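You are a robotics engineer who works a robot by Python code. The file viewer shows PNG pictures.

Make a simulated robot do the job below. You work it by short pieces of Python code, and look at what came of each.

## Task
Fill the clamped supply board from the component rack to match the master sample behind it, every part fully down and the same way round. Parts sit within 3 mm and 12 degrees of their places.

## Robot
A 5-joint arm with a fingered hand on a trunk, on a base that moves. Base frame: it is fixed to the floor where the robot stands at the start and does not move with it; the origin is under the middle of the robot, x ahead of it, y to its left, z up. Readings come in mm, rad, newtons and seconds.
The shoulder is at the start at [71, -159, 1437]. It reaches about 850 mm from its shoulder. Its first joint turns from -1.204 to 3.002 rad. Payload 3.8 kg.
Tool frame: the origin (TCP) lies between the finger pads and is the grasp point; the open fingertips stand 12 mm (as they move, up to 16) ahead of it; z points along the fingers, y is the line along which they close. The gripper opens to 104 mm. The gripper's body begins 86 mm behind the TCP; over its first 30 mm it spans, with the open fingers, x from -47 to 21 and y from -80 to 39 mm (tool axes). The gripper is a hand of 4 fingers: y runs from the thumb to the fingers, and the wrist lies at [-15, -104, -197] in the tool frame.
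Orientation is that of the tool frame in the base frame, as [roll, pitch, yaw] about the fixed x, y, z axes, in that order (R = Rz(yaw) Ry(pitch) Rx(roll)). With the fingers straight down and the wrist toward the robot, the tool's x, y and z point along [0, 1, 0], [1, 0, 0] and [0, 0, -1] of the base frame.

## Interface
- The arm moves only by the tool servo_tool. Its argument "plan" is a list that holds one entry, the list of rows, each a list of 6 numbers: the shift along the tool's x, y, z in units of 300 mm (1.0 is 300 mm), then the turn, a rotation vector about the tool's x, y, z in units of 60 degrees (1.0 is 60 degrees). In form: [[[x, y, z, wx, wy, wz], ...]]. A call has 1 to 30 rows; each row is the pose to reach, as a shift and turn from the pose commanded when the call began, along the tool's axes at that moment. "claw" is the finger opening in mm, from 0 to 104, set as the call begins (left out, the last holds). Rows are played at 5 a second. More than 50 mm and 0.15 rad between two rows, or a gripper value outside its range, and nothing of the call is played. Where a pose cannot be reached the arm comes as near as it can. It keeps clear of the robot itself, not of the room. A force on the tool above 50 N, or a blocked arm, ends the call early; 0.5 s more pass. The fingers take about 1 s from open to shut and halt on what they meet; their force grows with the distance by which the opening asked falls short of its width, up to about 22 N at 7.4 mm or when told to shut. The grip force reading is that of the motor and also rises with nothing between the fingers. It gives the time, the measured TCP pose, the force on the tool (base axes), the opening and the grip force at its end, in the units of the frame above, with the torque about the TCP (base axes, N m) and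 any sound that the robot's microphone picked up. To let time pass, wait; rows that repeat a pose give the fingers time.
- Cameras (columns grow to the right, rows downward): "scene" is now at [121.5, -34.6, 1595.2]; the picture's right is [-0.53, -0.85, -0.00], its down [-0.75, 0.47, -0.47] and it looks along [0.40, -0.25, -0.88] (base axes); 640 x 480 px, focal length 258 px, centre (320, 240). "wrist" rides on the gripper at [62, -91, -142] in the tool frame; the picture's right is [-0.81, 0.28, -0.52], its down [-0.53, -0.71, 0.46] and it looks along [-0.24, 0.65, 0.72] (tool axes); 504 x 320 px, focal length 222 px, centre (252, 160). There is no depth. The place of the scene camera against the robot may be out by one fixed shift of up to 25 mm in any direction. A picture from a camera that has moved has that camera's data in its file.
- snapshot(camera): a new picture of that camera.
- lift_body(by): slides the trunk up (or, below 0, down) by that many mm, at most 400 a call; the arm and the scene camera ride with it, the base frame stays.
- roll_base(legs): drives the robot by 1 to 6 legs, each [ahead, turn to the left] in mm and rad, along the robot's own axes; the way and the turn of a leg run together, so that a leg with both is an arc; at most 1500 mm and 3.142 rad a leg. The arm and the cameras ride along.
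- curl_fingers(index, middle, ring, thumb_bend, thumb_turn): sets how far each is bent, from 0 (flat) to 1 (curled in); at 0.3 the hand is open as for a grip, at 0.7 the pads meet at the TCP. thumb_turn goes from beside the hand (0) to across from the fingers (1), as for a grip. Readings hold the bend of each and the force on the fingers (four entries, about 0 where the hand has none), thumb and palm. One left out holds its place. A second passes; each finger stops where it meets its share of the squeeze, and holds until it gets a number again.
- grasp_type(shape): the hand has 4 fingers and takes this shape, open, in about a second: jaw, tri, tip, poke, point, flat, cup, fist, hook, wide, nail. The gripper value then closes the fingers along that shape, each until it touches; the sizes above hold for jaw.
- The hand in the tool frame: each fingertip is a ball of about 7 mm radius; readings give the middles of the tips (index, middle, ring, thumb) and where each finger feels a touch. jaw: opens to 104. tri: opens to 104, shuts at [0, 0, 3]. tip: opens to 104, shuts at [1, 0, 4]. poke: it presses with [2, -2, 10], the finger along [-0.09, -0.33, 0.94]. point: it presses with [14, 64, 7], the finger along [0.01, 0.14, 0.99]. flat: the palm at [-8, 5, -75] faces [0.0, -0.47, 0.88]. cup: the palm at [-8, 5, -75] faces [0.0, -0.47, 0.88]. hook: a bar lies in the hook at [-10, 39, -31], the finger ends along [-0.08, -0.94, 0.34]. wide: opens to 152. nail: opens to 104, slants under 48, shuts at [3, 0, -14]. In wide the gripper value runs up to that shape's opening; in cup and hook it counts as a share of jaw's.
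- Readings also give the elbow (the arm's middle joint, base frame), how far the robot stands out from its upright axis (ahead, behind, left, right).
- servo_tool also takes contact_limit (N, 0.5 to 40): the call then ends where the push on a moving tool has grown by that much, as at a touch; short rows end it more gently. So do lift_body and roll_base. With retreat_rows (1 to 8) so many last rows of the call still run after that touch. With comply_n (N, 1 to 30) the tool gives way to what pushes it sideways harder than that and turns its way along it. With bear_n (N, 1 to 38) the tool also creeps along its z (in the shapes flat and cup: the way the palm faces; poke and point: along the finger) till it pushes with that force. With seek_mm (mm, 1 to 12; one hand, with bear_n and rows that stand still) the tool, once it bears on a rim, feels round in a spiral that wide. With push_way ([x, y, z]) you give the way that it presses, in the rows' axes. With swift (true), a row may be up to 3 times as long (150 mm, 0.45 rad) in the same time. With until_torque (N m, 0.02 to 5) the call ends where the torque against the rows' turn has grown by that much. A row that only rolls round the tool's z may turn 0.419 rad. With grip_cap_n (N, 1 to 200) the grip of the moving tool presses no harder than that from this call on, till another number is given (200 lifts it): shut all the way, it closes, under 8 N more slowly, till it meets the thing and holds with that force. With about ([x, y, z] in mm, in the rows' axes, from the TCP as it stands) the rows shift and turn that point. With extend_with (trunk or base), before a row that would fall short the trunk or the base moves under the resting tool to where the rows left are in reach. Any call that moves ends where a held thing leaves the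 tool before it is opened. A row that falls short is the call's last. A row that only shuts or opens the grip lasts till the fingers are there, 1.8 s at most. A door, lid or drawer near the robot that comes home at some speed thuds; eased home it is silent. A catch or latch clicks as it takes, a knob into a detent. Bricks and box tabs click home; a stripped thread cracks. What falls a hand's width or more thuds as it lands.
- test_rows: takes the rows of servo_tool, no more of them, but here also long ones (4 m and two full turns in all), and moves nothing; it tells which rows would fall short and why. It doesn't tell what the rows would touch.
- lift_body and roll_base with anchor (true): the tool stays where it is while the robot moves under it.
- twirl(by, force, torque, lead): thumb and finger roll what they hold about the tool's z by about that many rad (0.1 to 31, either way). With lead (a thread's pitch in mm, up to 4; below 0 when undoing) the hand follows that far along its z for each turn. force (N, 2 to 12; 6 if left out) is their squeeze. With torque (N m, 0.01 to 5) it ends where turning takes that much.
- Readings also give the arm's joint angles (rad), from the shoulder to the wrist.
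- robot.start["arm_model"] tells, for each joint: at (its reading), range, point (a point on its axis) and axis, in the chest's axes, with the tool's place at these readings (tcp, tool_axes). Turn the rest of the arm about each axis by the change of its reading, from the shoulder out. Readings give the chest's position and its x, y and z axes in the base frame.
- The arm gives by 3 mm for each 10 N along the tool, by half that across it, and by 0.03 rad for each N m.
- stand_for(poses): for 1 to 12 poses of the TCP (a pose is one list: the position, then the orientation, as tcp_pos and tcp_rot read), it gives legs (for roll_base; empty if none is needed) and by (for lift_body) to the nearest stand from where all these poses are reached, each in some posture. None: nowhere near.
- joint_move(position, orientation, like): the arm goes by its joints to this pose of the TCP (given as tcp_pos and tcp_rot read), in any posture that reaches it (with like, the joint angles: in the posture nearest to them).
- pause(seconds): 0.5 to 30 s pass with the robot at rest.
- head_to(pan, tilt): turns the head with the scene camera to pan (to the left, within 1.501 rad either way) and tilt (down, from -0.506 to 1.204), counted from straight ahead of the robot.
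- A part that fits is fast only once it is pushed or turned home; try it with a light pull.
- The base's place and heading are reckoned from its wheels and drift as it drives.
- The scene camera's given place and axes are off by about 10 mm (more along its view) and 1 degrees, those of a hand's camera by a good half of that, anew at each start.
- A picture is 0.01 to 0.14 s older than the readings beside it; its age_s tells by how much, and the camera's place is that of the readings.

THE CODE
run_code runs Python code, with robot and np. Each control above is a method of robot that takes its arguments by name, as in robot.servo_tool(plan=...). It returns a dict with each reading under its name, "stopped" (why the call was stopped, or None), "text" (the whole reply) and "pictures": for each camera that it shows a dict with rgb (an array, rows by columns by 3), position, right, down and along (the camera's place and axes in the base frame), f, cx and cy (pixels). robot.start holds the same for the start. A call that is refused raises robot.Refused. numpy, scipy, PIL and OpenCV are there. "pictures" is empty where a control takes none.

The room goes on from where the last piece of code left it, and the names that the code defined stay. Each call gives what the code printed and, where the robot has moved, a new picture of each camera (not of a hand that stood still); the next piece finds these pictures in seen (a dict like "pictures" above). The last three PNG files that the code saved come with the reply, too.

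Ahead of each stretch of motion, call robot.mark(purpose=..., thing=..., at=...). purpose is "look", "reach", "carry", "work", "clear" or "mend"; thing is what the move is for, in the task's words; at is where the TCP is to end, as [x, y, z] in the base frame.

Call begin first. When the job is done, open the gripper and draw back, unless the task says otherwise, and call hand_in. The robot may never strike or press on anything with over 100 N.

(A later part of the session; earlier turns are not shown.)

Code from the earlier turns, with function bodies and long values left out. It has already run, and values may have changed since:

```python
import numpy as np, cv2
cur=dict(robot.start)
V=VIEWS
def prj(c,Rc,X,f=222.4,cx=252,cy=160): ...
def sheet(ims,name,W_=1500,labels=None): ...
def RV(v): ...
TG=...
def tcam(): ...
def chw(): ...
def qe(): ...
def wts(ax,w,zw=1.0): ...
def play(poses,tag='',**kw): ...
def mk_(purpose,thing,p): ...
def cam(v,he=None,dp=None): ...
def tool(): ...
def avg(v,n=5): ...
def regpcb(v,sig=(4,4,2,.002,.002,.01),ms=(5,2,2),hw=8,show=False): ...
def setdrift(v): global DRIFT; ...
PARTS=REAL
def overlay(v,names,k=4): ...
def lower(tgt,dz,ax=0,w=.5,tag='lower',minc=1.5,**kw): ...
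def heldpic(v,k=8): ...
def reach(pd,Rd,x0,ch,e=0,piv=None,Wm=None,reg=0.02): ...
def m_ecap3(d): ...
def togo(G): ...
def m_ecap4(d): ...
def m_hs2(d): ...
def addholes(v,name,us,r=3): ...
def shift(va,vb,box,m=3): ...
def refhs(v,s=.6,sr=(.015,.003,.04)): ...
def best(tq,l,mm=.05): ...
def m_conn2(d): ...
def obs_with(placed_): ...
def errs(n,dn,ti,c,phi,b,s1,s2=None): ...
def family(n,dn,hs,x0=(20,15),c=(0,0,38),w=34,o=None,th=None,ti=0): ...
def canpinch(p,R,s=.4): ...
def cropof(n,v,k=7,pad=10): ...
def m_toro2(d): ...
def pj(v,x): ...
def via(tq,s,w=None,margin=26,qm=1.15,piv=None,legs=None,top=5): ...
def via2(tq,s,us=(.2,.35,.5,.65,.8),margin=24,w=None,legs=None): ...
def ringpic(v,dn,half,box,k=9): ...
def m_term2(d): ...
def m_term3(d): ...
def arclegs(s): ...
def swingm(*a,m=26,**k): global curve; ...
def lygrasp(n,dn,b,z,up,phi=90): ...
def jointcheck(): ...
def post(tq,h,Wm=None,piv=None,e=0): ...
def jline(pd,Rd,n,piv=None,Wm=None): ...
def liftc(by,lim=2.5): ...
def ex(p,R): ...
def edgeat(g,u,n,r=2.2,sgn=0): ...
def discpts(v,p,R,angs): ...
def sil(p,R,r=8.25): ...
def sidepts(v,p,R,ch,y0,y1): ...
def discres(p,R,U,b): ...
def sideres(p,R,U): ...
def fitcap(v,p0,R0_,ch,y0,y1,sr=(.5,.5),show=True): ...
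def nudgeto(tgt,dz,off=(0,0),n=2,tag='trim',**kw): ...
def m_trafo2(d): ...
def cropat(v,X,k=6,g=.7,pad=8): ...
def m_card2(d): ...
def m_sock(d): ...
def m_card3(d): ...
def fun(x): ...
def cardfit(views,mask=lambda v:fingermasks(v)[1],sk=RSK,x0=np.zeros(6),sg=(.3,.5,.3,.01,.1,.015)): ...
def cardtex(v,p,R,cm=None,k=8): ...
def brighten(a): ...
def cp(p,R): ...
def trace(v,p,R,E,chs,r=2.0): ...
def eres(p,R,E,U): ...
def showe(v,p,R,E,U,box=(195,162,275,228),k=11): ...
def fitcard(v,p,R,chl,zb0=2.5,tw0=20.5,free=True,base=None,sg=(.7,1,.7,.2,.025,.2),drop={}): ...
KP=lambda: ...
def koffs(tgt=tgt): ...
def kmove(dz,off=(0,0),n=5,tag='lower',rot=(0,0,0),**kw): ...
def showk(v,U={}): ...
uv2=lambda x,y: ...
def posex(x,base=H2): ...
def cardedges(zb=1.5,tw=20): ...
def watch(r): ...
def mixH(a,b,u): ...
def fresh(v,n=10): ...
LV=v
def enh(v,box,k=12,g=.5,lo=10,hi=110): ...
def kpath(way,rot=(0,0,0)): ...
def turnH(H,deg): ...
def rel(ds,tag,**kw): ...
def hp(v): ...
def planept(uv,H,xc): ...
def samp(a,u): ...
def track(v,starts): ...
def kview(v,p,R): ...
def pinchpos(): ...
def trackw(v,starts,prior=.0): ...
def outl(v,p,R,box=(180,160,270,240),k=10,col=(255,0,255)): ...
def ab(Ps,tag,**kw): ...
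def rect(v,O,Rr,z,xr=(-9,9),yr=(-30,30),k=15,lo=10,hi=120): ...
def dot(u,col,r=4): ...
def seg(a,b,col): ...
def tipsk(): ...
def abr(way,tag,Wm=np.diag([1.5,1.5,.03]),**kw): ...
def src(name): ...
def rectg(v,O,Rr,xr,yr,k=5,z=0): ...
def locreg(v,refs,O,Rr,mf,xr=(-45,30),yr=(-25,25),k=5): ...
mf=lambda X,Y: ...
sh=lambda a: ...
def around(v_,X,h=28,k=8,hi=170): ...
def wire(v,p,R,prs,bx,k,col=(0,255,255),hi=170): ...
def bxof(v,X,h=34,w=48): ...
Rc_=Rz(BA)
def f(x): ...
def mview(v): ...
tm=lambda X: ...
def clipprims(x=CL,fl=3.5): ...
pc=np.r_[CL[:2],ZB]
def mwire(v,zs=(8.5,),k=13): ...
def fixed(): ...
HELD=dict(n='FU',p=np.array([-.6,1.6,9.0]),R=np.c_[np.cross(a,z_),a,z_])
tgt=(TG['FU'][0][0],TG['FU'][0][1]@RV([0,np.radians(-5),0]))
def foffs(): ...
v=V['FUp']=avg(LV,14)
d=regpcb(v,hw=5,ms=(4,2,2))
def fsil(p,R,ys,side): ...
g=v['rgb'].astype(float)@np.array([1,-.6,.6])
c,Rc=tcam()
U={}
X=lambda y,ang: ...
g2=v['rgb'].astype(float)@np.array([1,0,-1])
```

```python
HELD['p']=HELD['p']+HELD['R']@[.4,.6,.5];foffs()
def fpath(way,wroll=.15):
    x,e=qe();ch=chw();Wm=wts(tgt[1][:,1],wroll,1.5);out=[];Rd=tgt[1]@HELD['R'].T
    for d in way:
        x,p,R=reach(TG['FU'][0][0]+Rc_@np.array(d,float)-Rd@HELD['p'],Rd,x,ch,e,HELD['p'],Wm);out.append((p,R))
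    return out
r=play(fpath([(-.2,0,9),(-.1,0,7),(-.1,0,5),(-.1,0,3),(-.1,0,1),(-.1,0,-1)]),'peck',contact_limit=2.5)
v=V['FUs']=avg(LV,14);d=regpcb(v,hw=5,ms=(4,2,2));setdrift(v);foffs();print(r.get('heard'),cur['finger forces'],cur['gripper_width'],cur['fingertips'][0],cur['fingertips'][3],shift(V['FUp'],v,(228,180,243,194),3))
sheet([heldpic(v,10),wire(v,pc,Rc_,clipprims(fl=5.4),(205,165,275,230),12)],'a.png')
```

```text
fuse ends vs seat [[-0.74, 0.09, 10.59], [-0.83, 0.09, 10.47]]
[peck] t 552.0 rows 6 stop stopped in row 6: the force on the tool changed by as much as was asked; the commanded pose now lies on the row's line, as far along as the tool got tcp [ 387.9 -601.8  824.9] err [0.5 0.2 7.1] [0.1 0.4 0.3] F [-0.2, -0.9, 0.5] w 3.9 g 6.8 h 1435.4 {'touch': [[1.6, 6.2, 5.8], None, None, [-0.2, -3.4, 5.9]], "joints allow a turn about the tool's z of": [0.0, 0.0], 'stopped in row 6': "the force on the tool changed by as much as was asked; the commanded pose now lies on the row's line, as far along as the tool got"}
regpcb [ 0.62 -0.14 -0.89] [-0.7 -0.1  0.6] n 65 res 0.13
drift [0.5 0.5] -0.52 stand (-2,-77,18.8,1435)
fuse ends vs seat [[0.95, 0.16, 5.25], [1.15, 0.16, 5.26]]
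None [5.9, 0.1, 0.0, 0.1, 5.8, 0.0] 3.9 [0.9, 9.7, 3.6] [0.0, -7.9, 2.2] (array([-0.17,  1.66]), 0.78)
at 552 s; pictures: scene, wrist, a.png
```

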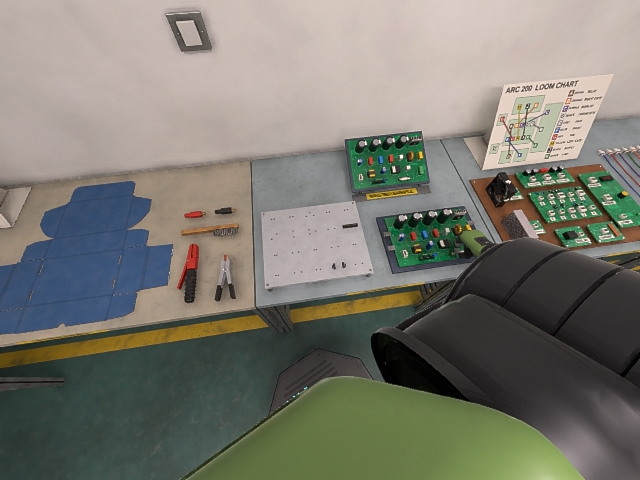

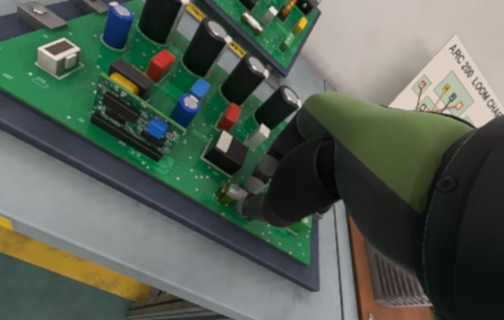

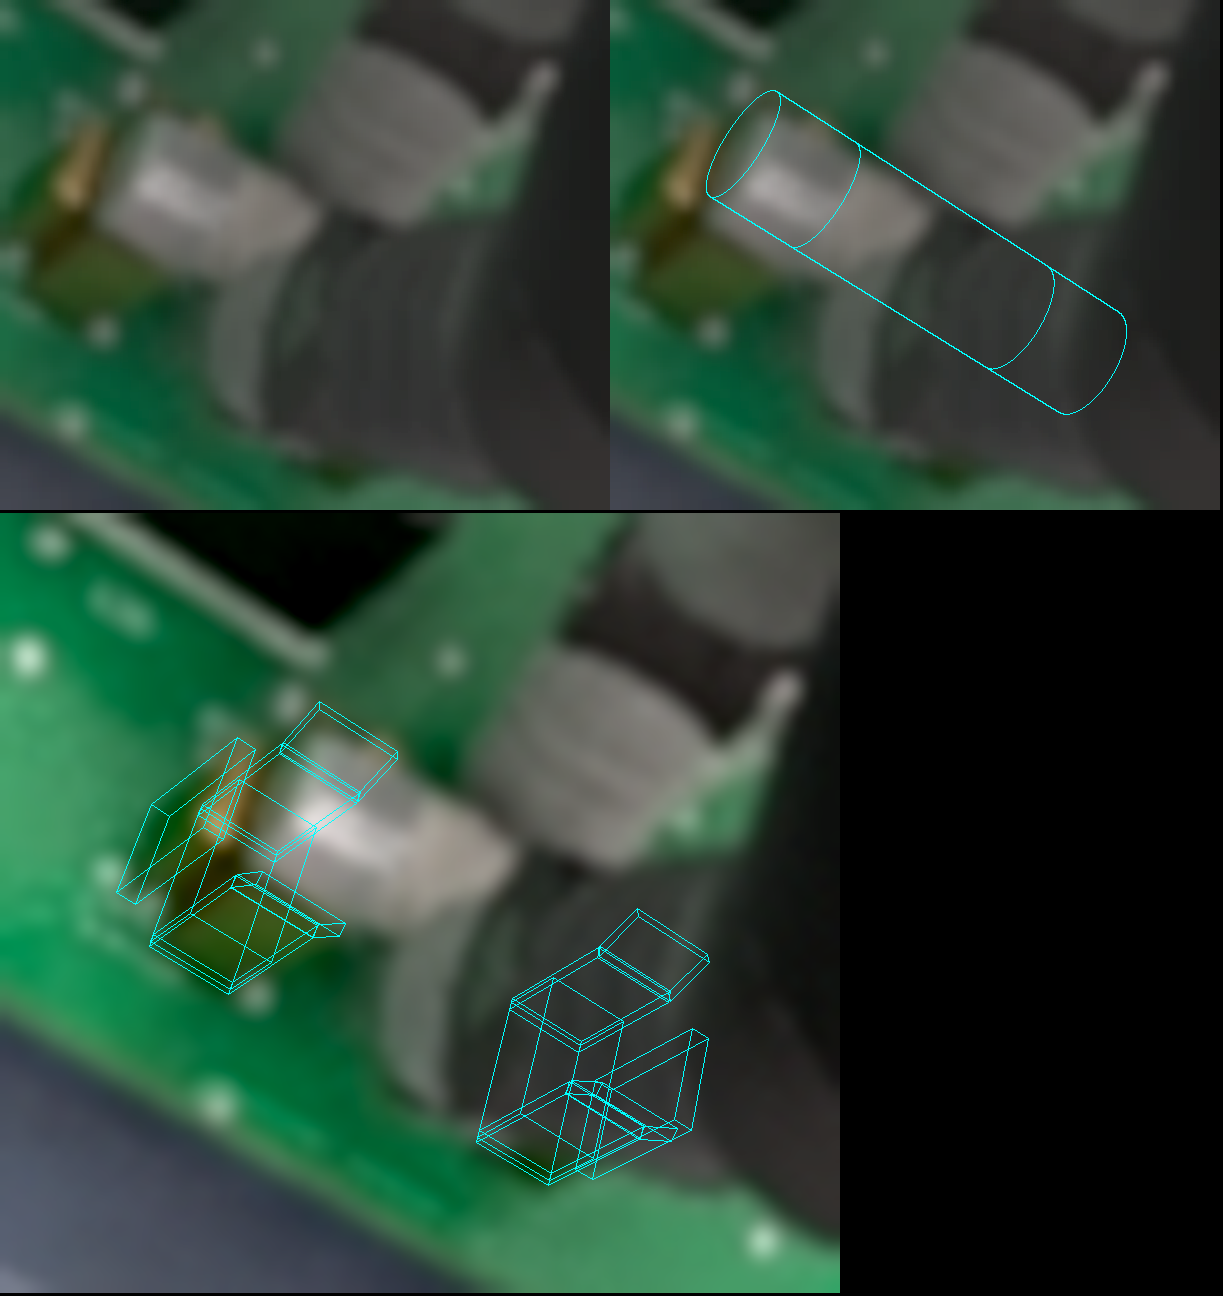

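```python
def frel(ds,tag,**kw):
    x,e=qe();ch=chw();pt,Rt=tool();out=[];Wm=wts(Rc_[:,1],.3,1.5);P0=pt+Rt@HELD['p']
    for d in ds:
        x,p,R=reach(P0+Rc_@np.array(d,float)-Rt@HELD['p'],Rt,x,ch,e,HELD['p'],Wm);out.append((p,R))
    r=play(out,tag,**kw);print(cur['fingertips'][0],cur['fingertips'][3],cur['finger forces'],r.get('heard'));return r
mk_('work','fuse',tool()[0]-[0,0,5])
r=frel([(-.7,0,-1.5),(-1.1,0,-4),(-1.4,0,-6.5),(-1.7,0,-9),(-1.9,0,-11)],'press',contact_limit=20,grip_cap_n=12)
v=V['FUs2']=avg(LV,14);d=regpcb(v,hw=5,ms=(4,2,2));foffs();print(Rc_.T@cur['contact_force'],shift(V['FUp'],v,(228,180,243,194),3))
sheet([heldpic(v,10),wire(v,pc,Rc_,clipprims(fl=5.4),(205,165,275,230),12)],'a.png')
```

```text
[press] t 553.9 rows 5 stop stopped in row 5: the force on the tool changed by as much as was asked; the commanded pose now lies on the row's line, as far along as the tool got tcp [ 388.8 -601.4  821.5] err [2.3 0.4 8.5] [-0.2  0.2 -0. ] F [-3.7, 2.4, 10.2] w 3.3 g 11.7 h 1435.0 {'touch': [[1.4, 5.5, 4.9], None, None, [-0.7, -4.5, 5.3]], "joints allow a turn about the tool's z of": [0.0, 0.0], 'stopped in row 5': "the force on the tool changed by as much as was asked; the commanded pose now lies on the row's line, as far along as the tool got"}
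[2.2, 8.4, 3.6] [-0.2, -9.1, 2.9] [11.2, 0.0, 0.0, 0.1, 15.6, 0.1] None
regpcb [ 0.73 -0.48 -0.15] [-0.4 -0.7  1.4] n 66 res 0.14
fuse ends vs seat [[2.2, 0.44, 2.63], [2.42, 0.44, 2.82]]
[-3.9   2.06 10.2 ] (array([-2.24,  7.43]), 0.68)
at 554 s; pictures: scene, wrist, a.png
```

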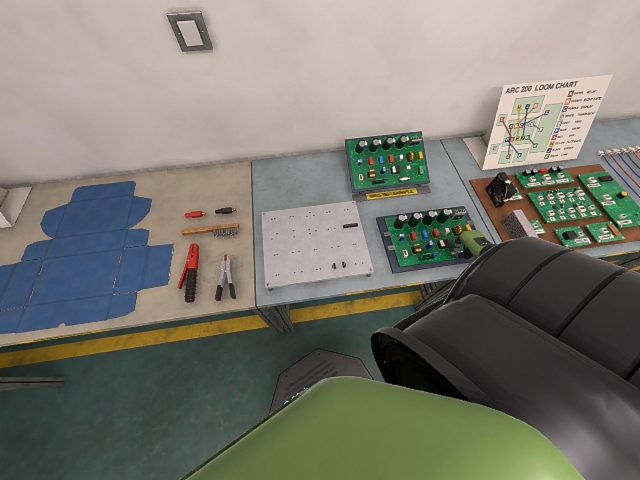

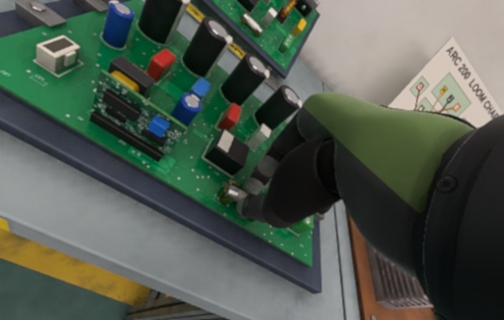

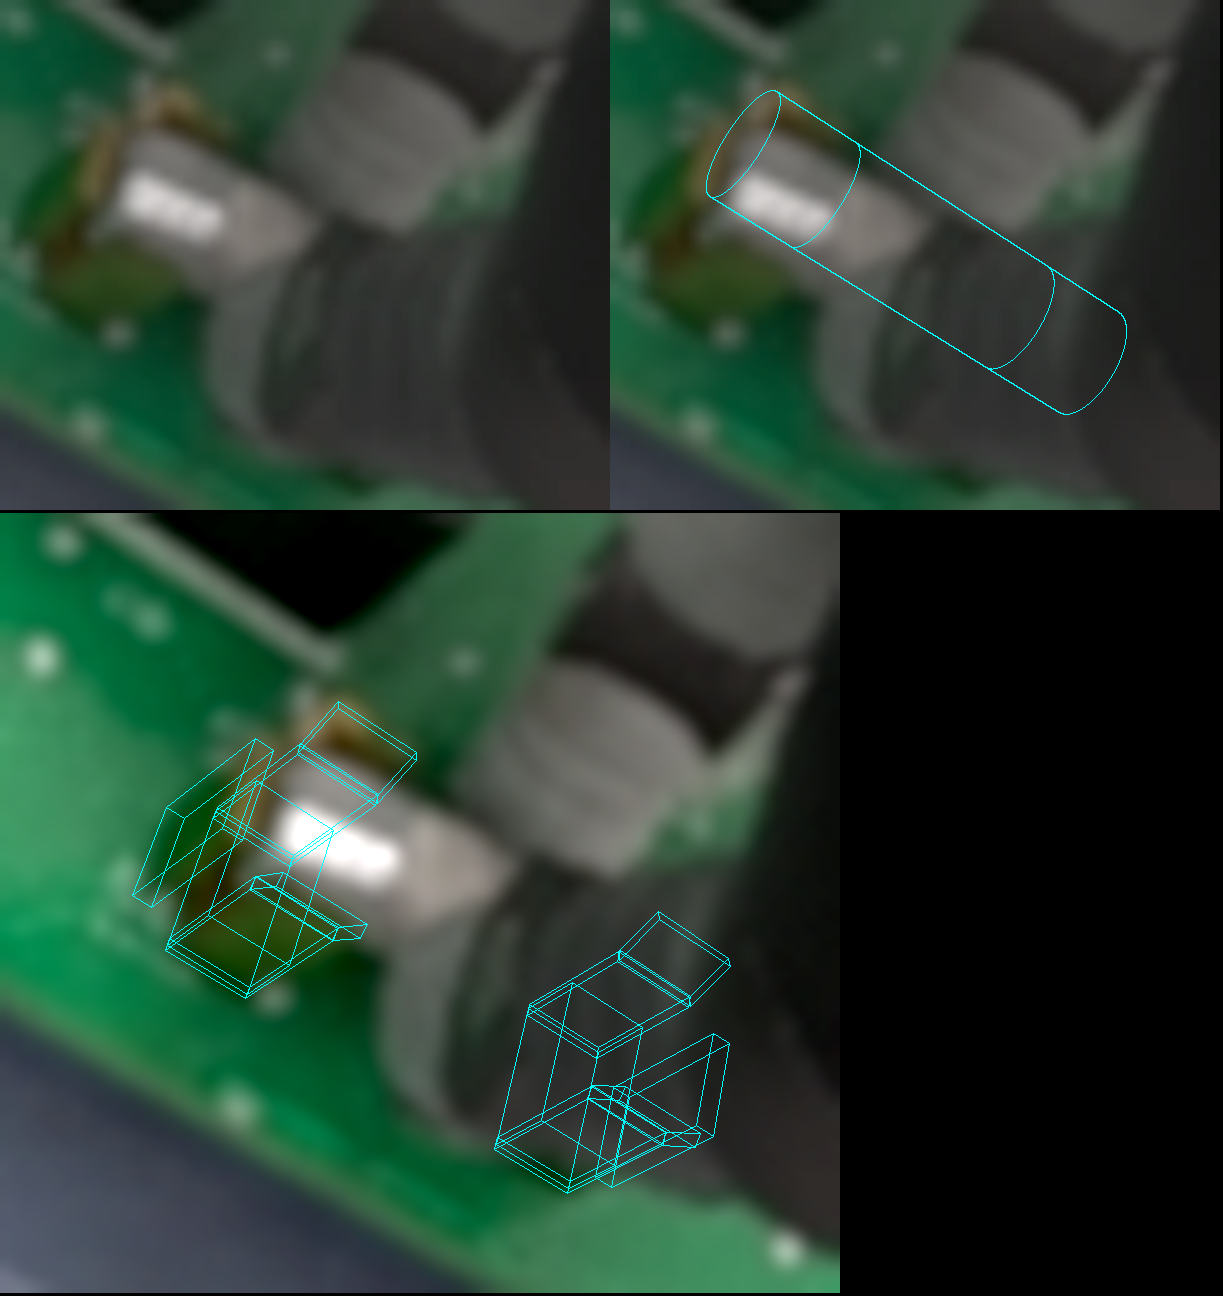

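```python
v=V['FUs2']=fresh(V['FUs2'],30);bx=(218,174,258,208);k=24
def fw(v,x,im=None,col=(0,255,255)):
    """x: across, along, height over the seat, tilt (deg, + lifts the near end), yaw"""
    c,Rc=cam(v);R=Rc_@RV(np.radians([x[3],0,x[4]]));p=TG['FU'][0][0]+Rc_@x[:3];im=enh(v,bx,k=k,g=.8,hi=190).copy() if im is None else im
    P=lambda X:((prj(c,Rc,np.array(X))-bx[:2])*k).astype(np.int32)
    for y in(19,10.5):cv2.polylines(im,[P([p+R@[5.08*np.cos(t),y,5.08*np.sin(t)] for t in np.linspace(0,2*np.pi,30)])],False,col,1)
    for side in(1,-1):
        L=[]
        for y in(19,-19):X=p+R[:,1]*y;n=np.cross(R[:,1],X-c);n/=np.linalg.norm(n);L.append(X+side*n*5.08)
        cv2.polylines(im,[P(L)],False,col,1)
    return im
sheet([fw(v,np.array([.3,0,4.2,-11,0]),wire(v,pc,Rc_,clipprims(fl=5.4)[1:2],bx,k,(255,255,0),190)),enh(v,bx,k=k,g=.8,hi=190),fw(V['FUs'],np.array([.3,.16,5.25,0,0]))],'a.png')
```

```text
at 554 s; pictures: none, as the robot has not moved
```

View /workdir/runs/start0/a.png

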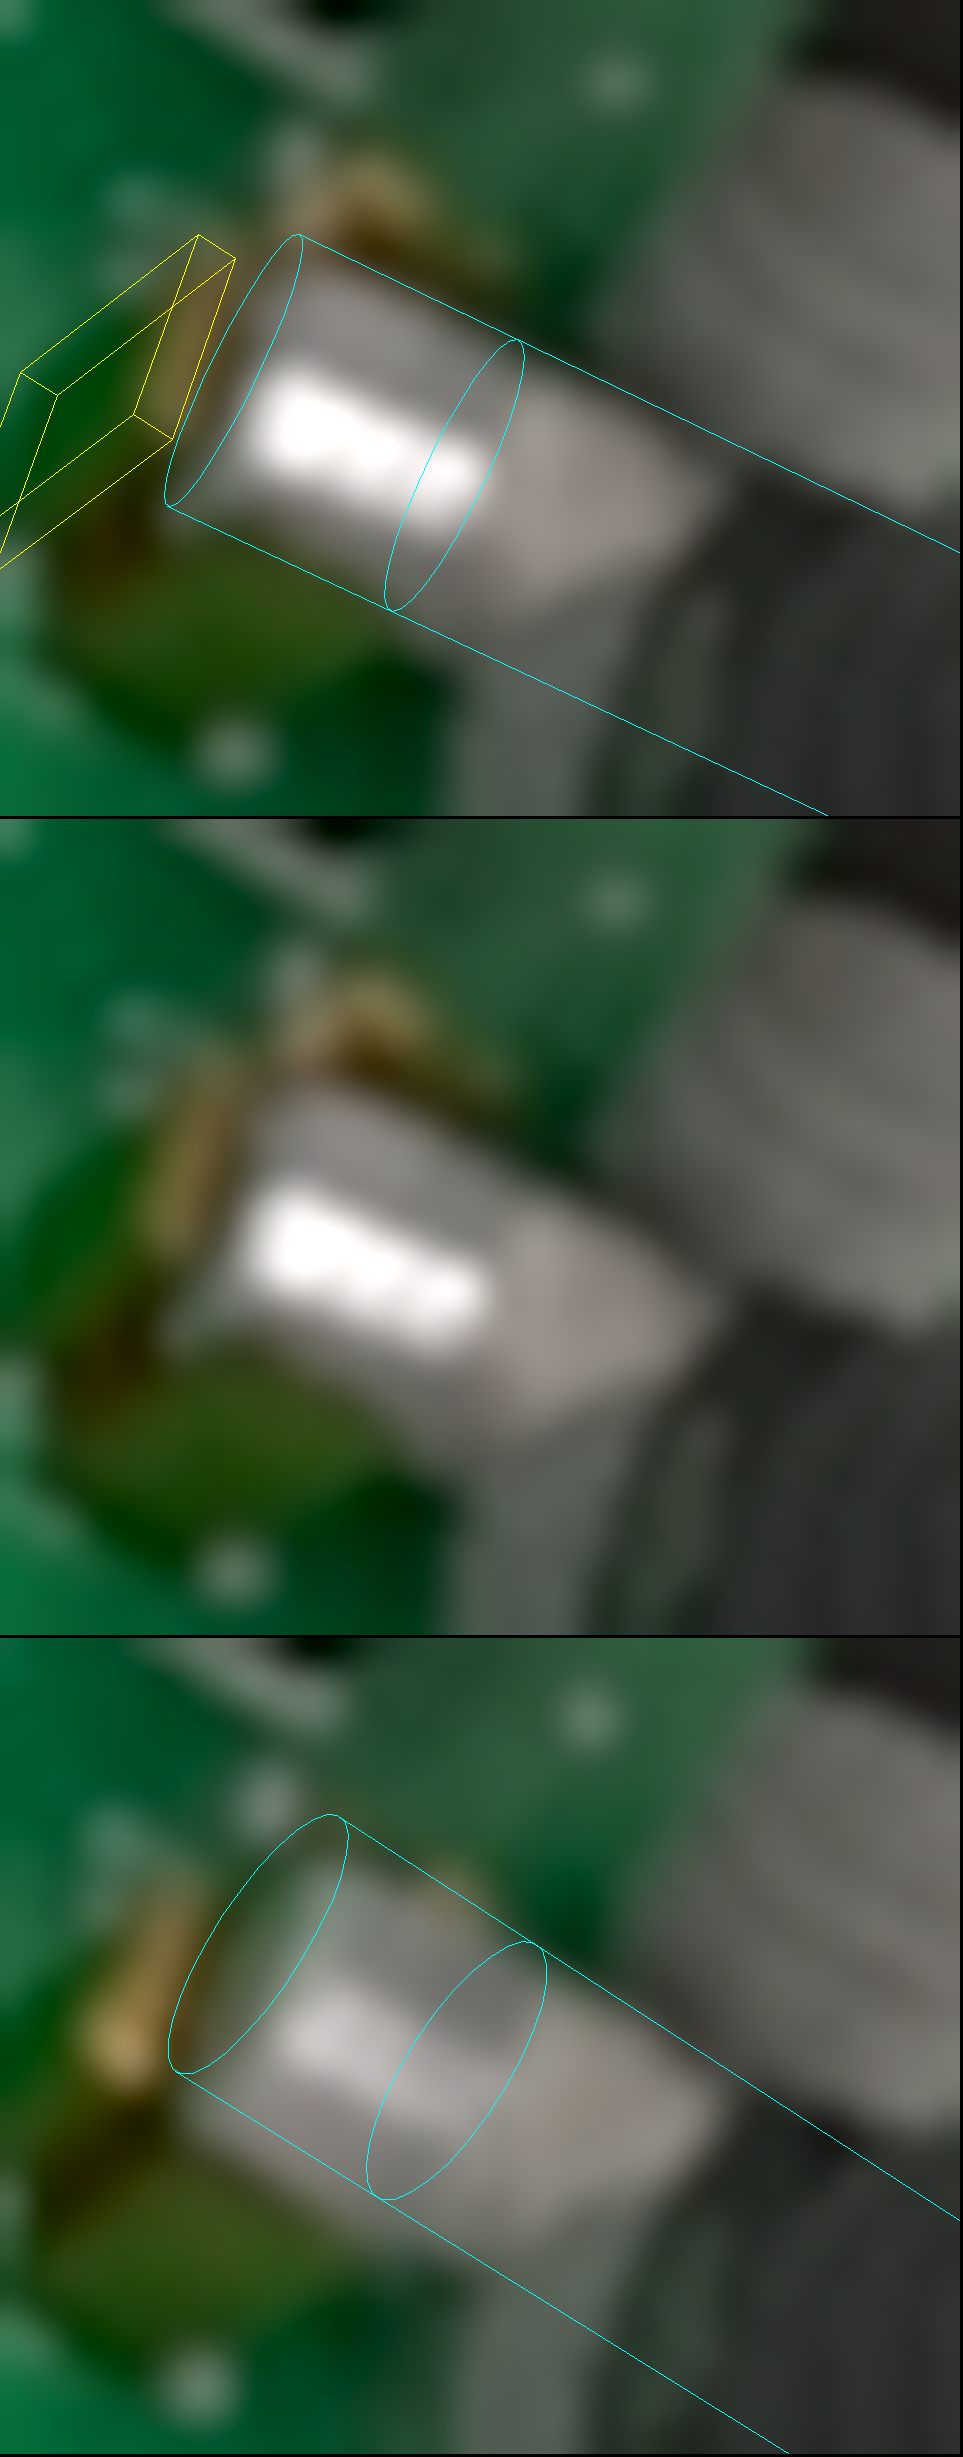

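```python
mk_('mend','fuse',tool()[0]+Rc_@[-1.5,1.2,1])
r=frel([(0,.3,2.5),(0,.8,4.5),(0,1.8,4.8),(0,2,4.6)],'slide')
v=V['FUs3']=avg(LV,24);d=regpcb(v,hw=5,ms=(4,2,2));foffs();print(Rc_.T@cur['contact_force'],cur['touch'])
sheet([fw(v,np.array([0,0,3.6,-10,0]),wire(v,pc,Rc_,clipprims(fl=5.4)[1:2],bx,k,(255,255,0),190)),enh(v,bx,k=k,g=.8,hi=190)],'a.png')
```

```text
[slide] t 555.1 rows 4 stop None tcp [ 389.1 -601.9  823.1] err [-0.8 -2.1 -3. ] [ 0.4 -0.   0. ] F [-1.5, -0.2, -0.2] w 5.3 g 4.8 h 1436.0 {'touch': [[-0.5, 5.5, 7.1], None, None, [0.2, -4.0, 5.4]], "joints allow a turn about the tool's z of": [0.0, 0.0]}
[0.3, 8.9, 4.8] [-0.2, -9.1, 2.9] [3.1, 0.0, 0.0, 0.1, 4.5, 0.0] None
regpcb [ 0.79  0.61 -0.24] [-0.6 -0.6  0.6] n 67 res 0.16
fuse ends vs seat [[2.4, 1.02, 4.22], [2.66, 1.02, 4.16]]
[-1.48 -0.33 -0.2 ] [[-0.5, 5.5, 7.1], None, None, [0.2, -4.0, 5.4]]
at 555 s; pictures: scene, wrist, a.png
```

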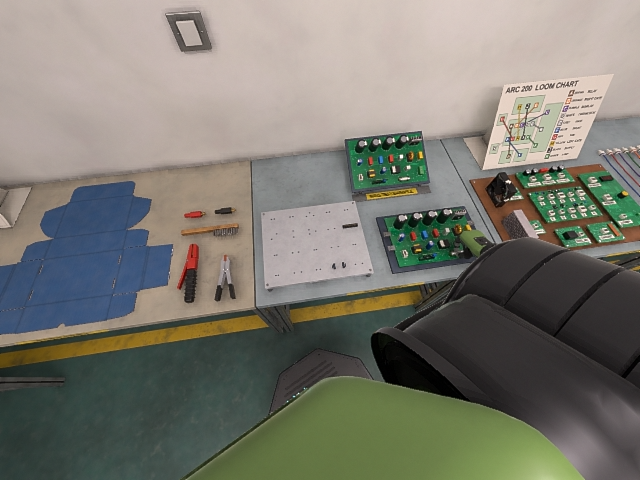

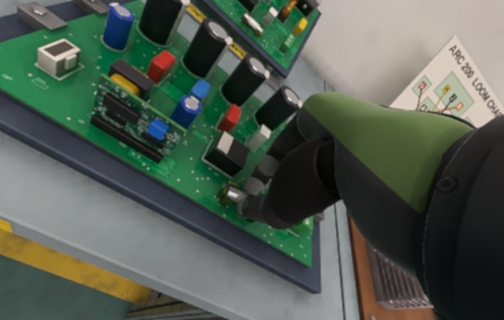

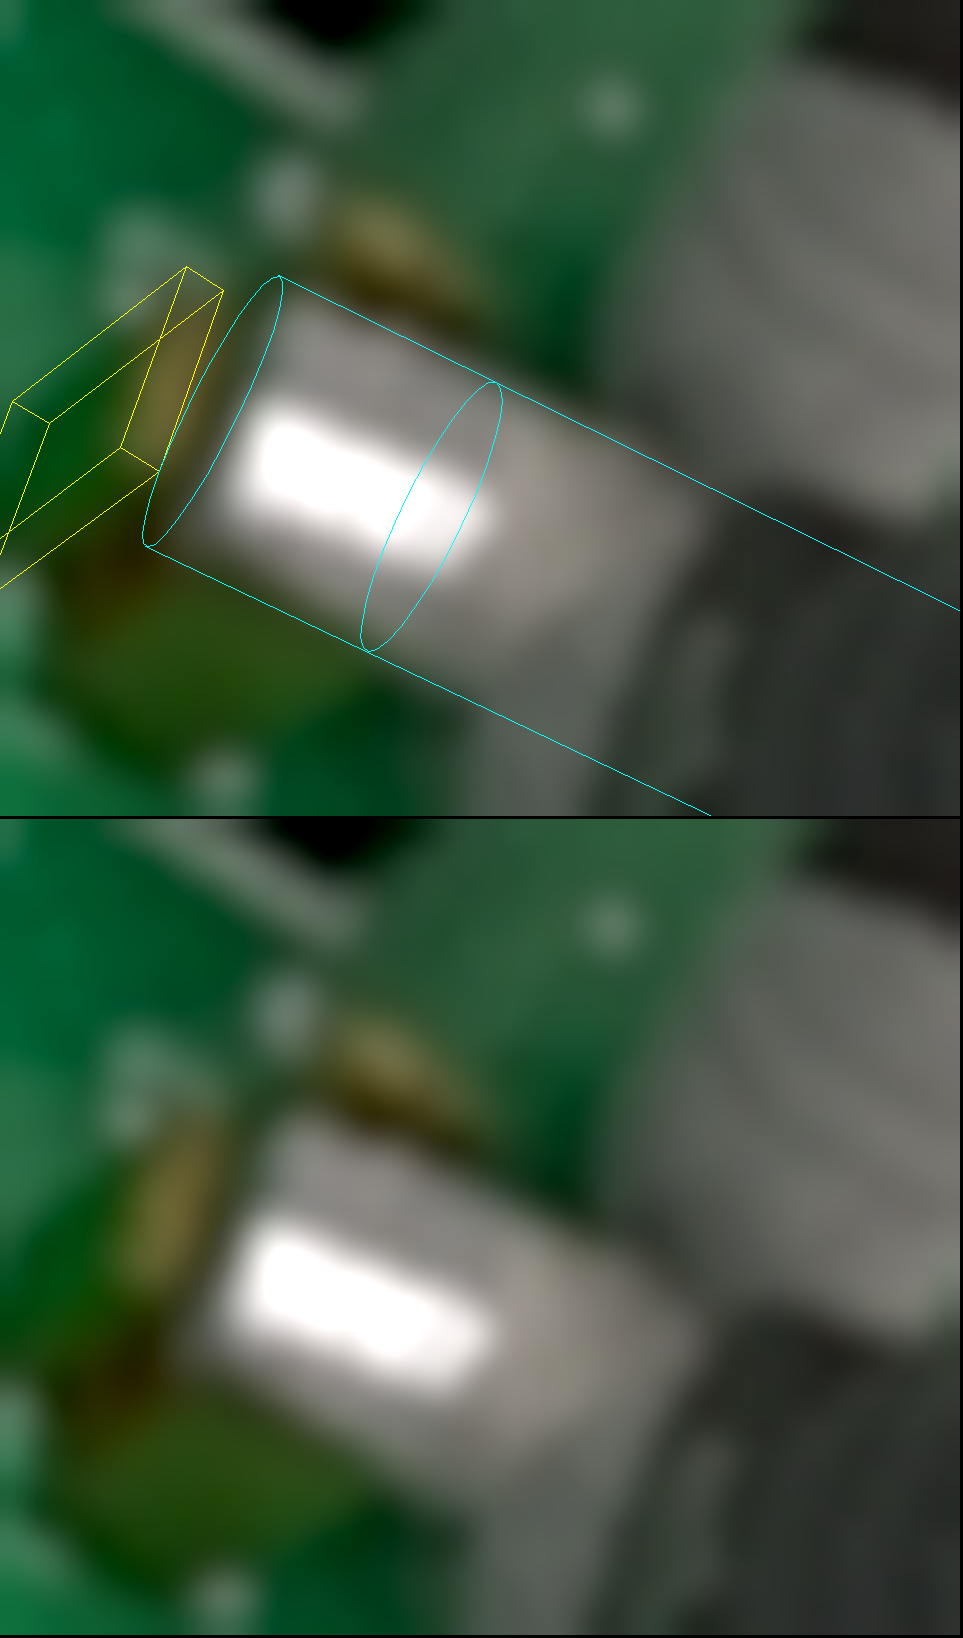

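```python
r=frel([(-.9,.8,.1),(-1.6,1.6,.1),(-1.7,1.9,0)],'slide')
v=V['FUs4']=avg(LV,24);d=regpcb(v,hw=5,ms=(4,2,2));foffs();print(Rc_.T@cur['contact_force'],cur['touch'])
sheet([fw(v,np.array([0,0,3.6,-10,0]),wire(v,pc,Rc_,clipprims(fl=5.4)[1:2],bx,k,(255,255,0),190)),enh(v,bx,k=k,g=.8,hi=190)],'a.png')
```

```text
[slide] t 556.2 rows 3 stop None tcp [ 388.4 -600.7  823.4] err [-0.2 -1.5  0.4] [-0.  -0.2 -0.1] F [-0.6, -4.3, 4.3] w 4.4 g 5.3 h 1436.1 {'touch': [[0.4, 4.9, 7.1], None, None, [-0.9, -2.4, 5.7]], "joints allow a turn about the tool's z of": [0.0, 0.0]}
[0.3, 8.9, 4.8] [-0.9, -8.0, 3.7] [4.3, 0.0, 0.0, 0.1, 5.2, 0.0] None
regpcb [ 0.66  0.8  -0.77] [-0.5 -0.1  1.1] n 67 res 0.14
fuse ends vs seat [[1.36, 2.33, 3.9], [1.62, 2.33, 3.85]]
[-0.22 -4.34  4.3 ] [[0.4, 4.9, 7.1], None, None, [-0.9, -2.4, 5.7]]
at 556 s; pictures: scene, wrist, a.png
```

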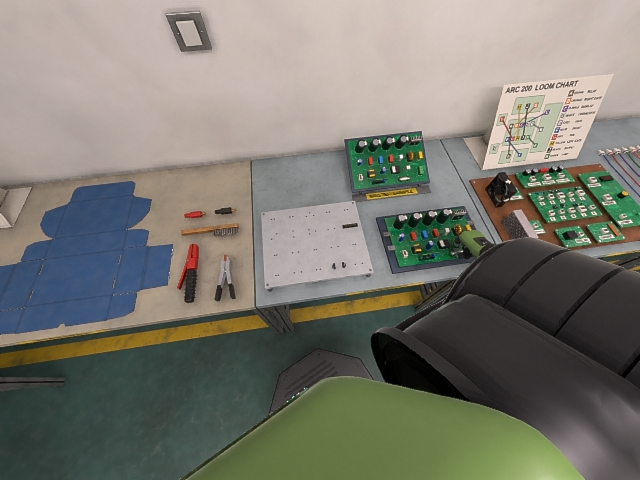

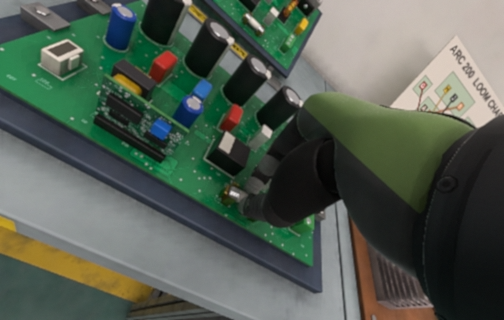

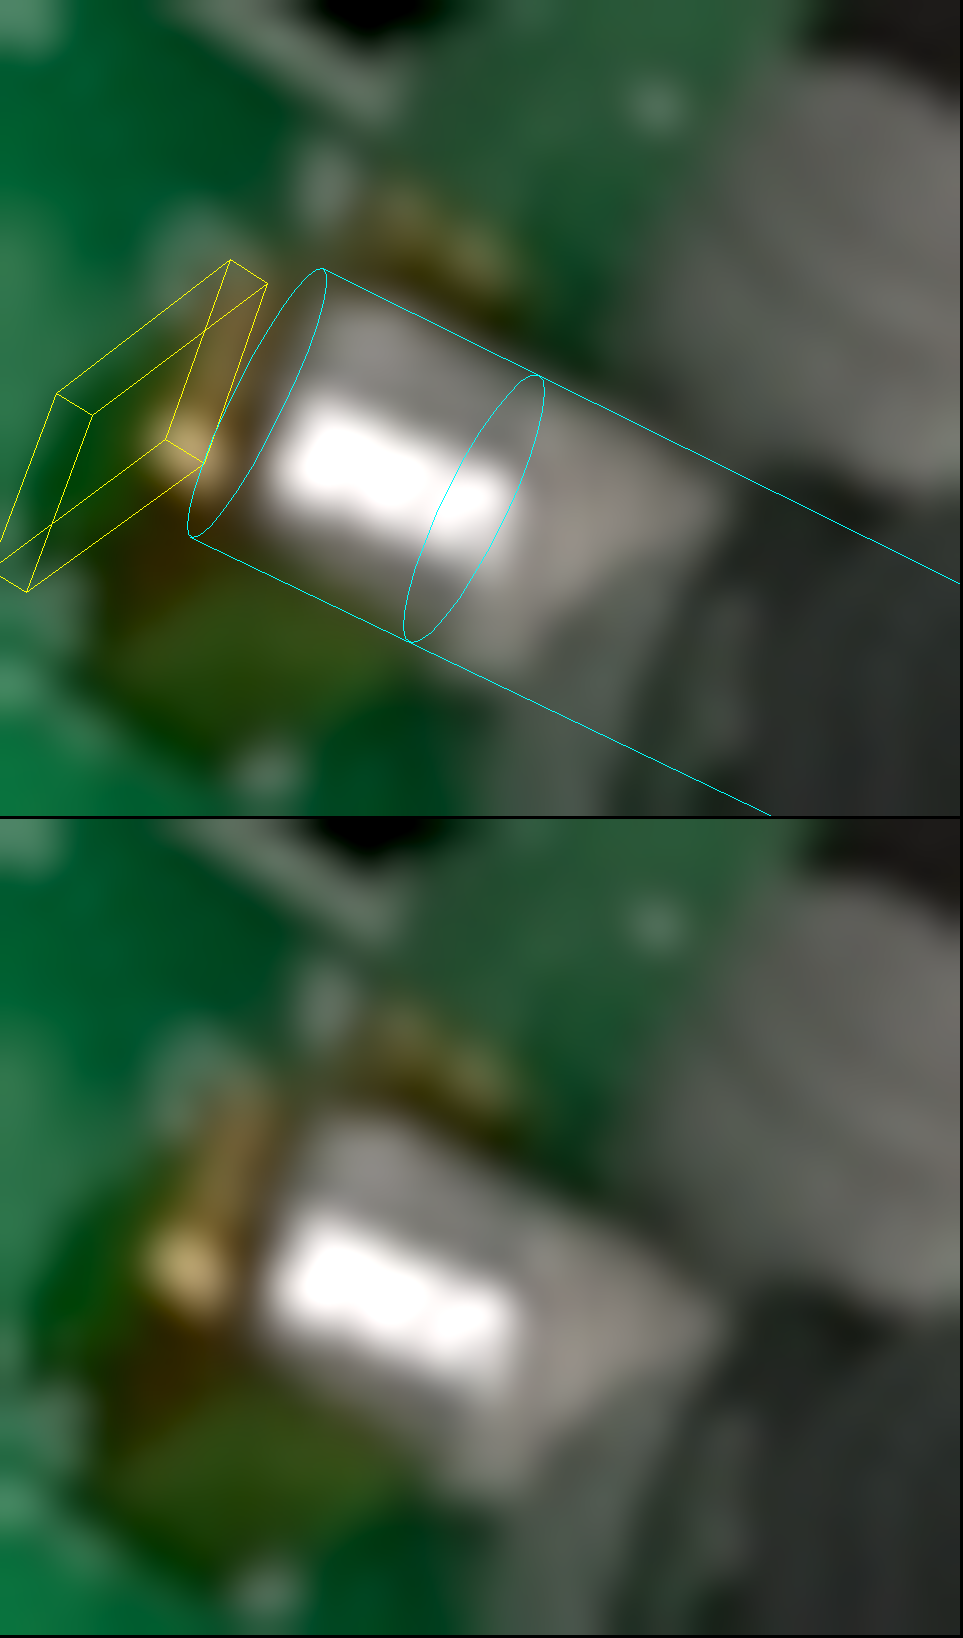

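```python
r=frel([(0,0,1.2),(0,0,2.3)],'ease')
v=V['FUs5']=avg(LV,24);d=regpcb(v,hw=5,ms=(4,2,2));foffs();print(Rc_.T@cur['contact_force'],cur['touch'])
sheet([fw(v,np.array([0,0,3.6,-10,0]),wire(v,pc,Rc_,clipprims(fl=5.4)[1:2],bx,k,(255,255,0),190)),enh(v,bx,k=k,g=.8,hi=190)],'a.png')
```

```text
[ease] t 557.1 rows 2 stop None tcp [ 388.9 -598.1  825.6] err [-0.3  1.8  0.6] [ 0.1  0.2 -0. ] F [-1.0, -1.2, 2.1] w 3.7 g 4.7 h 1436.0 {'touch': [[0.8, 1.8, 4.9], None, None, [1.5, -0.5, 6.3]], "joints allow a turn about the tool's z of": [0.0, 0.0]}
[2.0, 6.4, 3.1] [-0.2, -6.4, 1.6] [2.1, 0.1, 0.1, 0.0, 2.7, 0.0] None
regpcb [ 0.15 -0.58 -0.47] [-0.6 -1.5  0.3] n 62 res 0.14
fuse ends vs seat [[1.29, 3.46, 6.57], [1.56, 3.47, 6.51]]
[-0.89 -1.28  2.1 ] [[0.8, 1.8, 4.9], None, None, [1.5, -0.5, 6.3]]
at 557 s; pictures: scene, wrist, a.png
```

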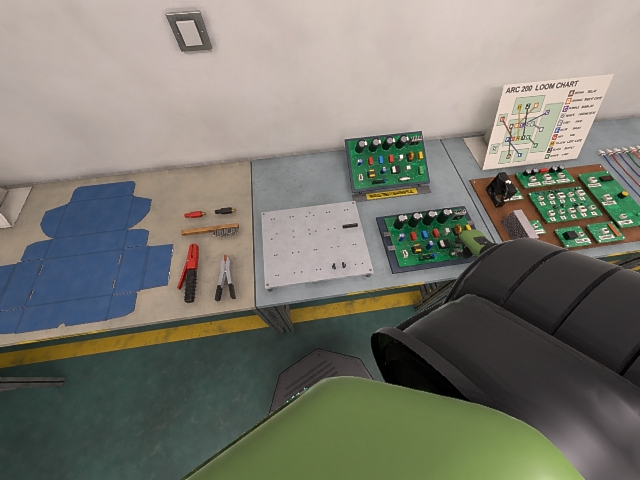

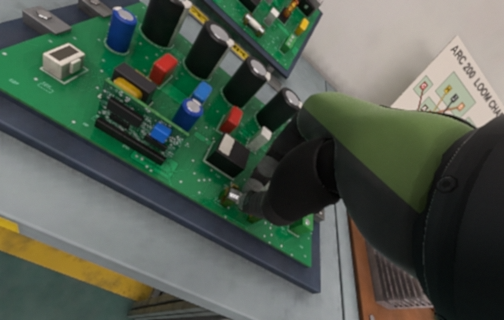

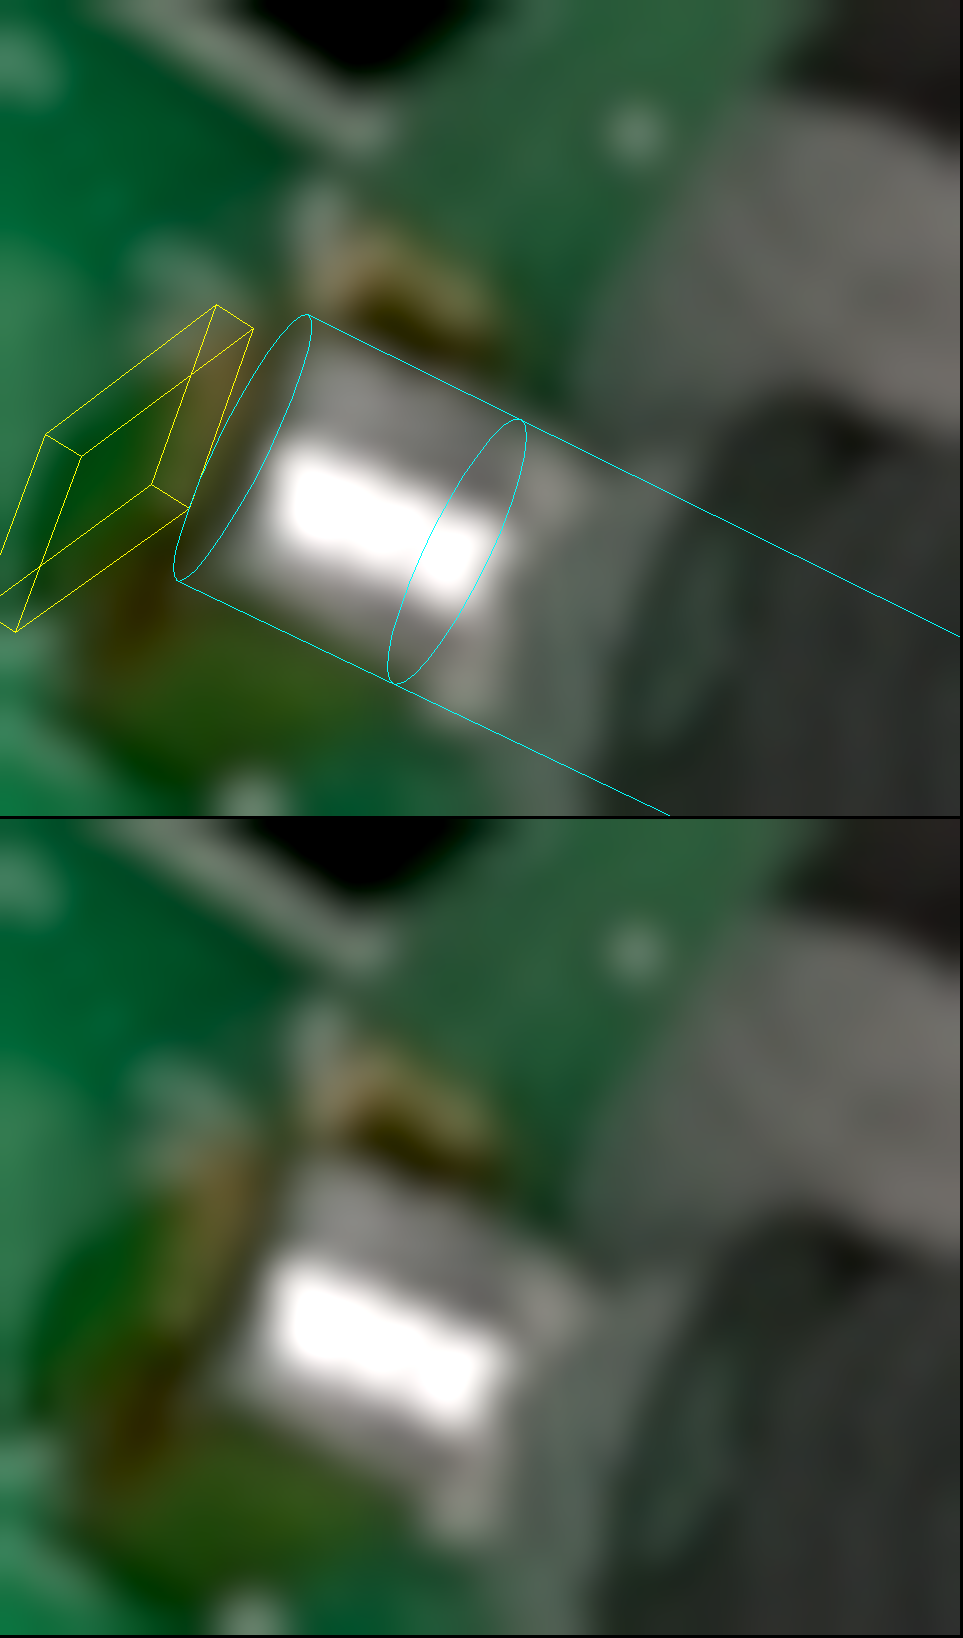

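```python
HF=dict(HELD)
mk_('mend','fuse',tool()[0]+Rc_@[-1,-16,22])
r=frel([(0,-.5,3),(-.5,-3,10),(-1,-10,18),(-1,-16,22)],'rise',claw=20)
HELD=None;PARTS['FU'].update(p=TG['FU'][0][0]+[0,0,3.6],R=Rc_@RV(np.radians([-10,0,0])))
v=V['FUr']=avg(LV,24);d=regpcb(v,hw=5,ms=(4,2,2));setdrift(v)
bx=(186,172,250,226);k=15
def fw(v,x,im=None,col=(0,255,255)):
    c,Rc=cam(v);R=Rc_@RV(np.radians([x[3],0,x[4]]));p=TG['FU'][0][0]+Rc_@x[:3];im=enh(v,bx,k=k,g=.8,hi=190).copy() if im is None else im
    P=lambda X:((prj(c,Rc,np.array(X))-bx[:2])*k).astype(np.int32)
    for y in(19,10.5,-10.5,-19):cv2.polylines(im,[P([p+R@[5.08*np.cos(t),y,5.08*np.sin(t)] for t in np.linspace(0,2*np.pi,30)])],False,col,1)
    for side in(1,-1):
        L=[]
        for y in(19,-19):X=p+R[:,1]*y;n=np.cross(R[:,1],X-c);n/=np.linalg.norm(n);L.append(X+side*n*5.08)
        cv2.polylines(im,[P(L)],False,col,1)
    return im
cp_=clipprims(fl=5.4)
sheet([fw(v,np.array([0,0,3.6,-10,0]),wire(v,pc,Rc_,[cp_[1],cp_[7]],bx,k,(255,255,0),190)),enh(v,bx,k=k,g=.8,hi=190)],'a.png')
```

```text
[rise] t 558.3 rows 4 stop None tcp [ 388.1 -615.3  846.6] err [ 1.  -0.7 -0.8] [-0.3  0.   0.1] F [0.4, -0.6, -0.3] w 18.4 g 0.0 h 1436.0 {"joints allow a turn about the tool's z of": [0.0, 0.0]}
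[0.5, 17.2, 4.1] [0.2, -18.0, 3.0] [0.0, 0.0, 0.1, 0.1, 0.1, 0.0] None
regpcb [0.36 0.82 0.52] [ 0.1 -0.4 -0.1] n 59 res 0.14
drift [1.5 0.9] -0.6 stand (-0,-78,18.8,1436)
at 558 s; pictures: scene, wrist, a.png
```

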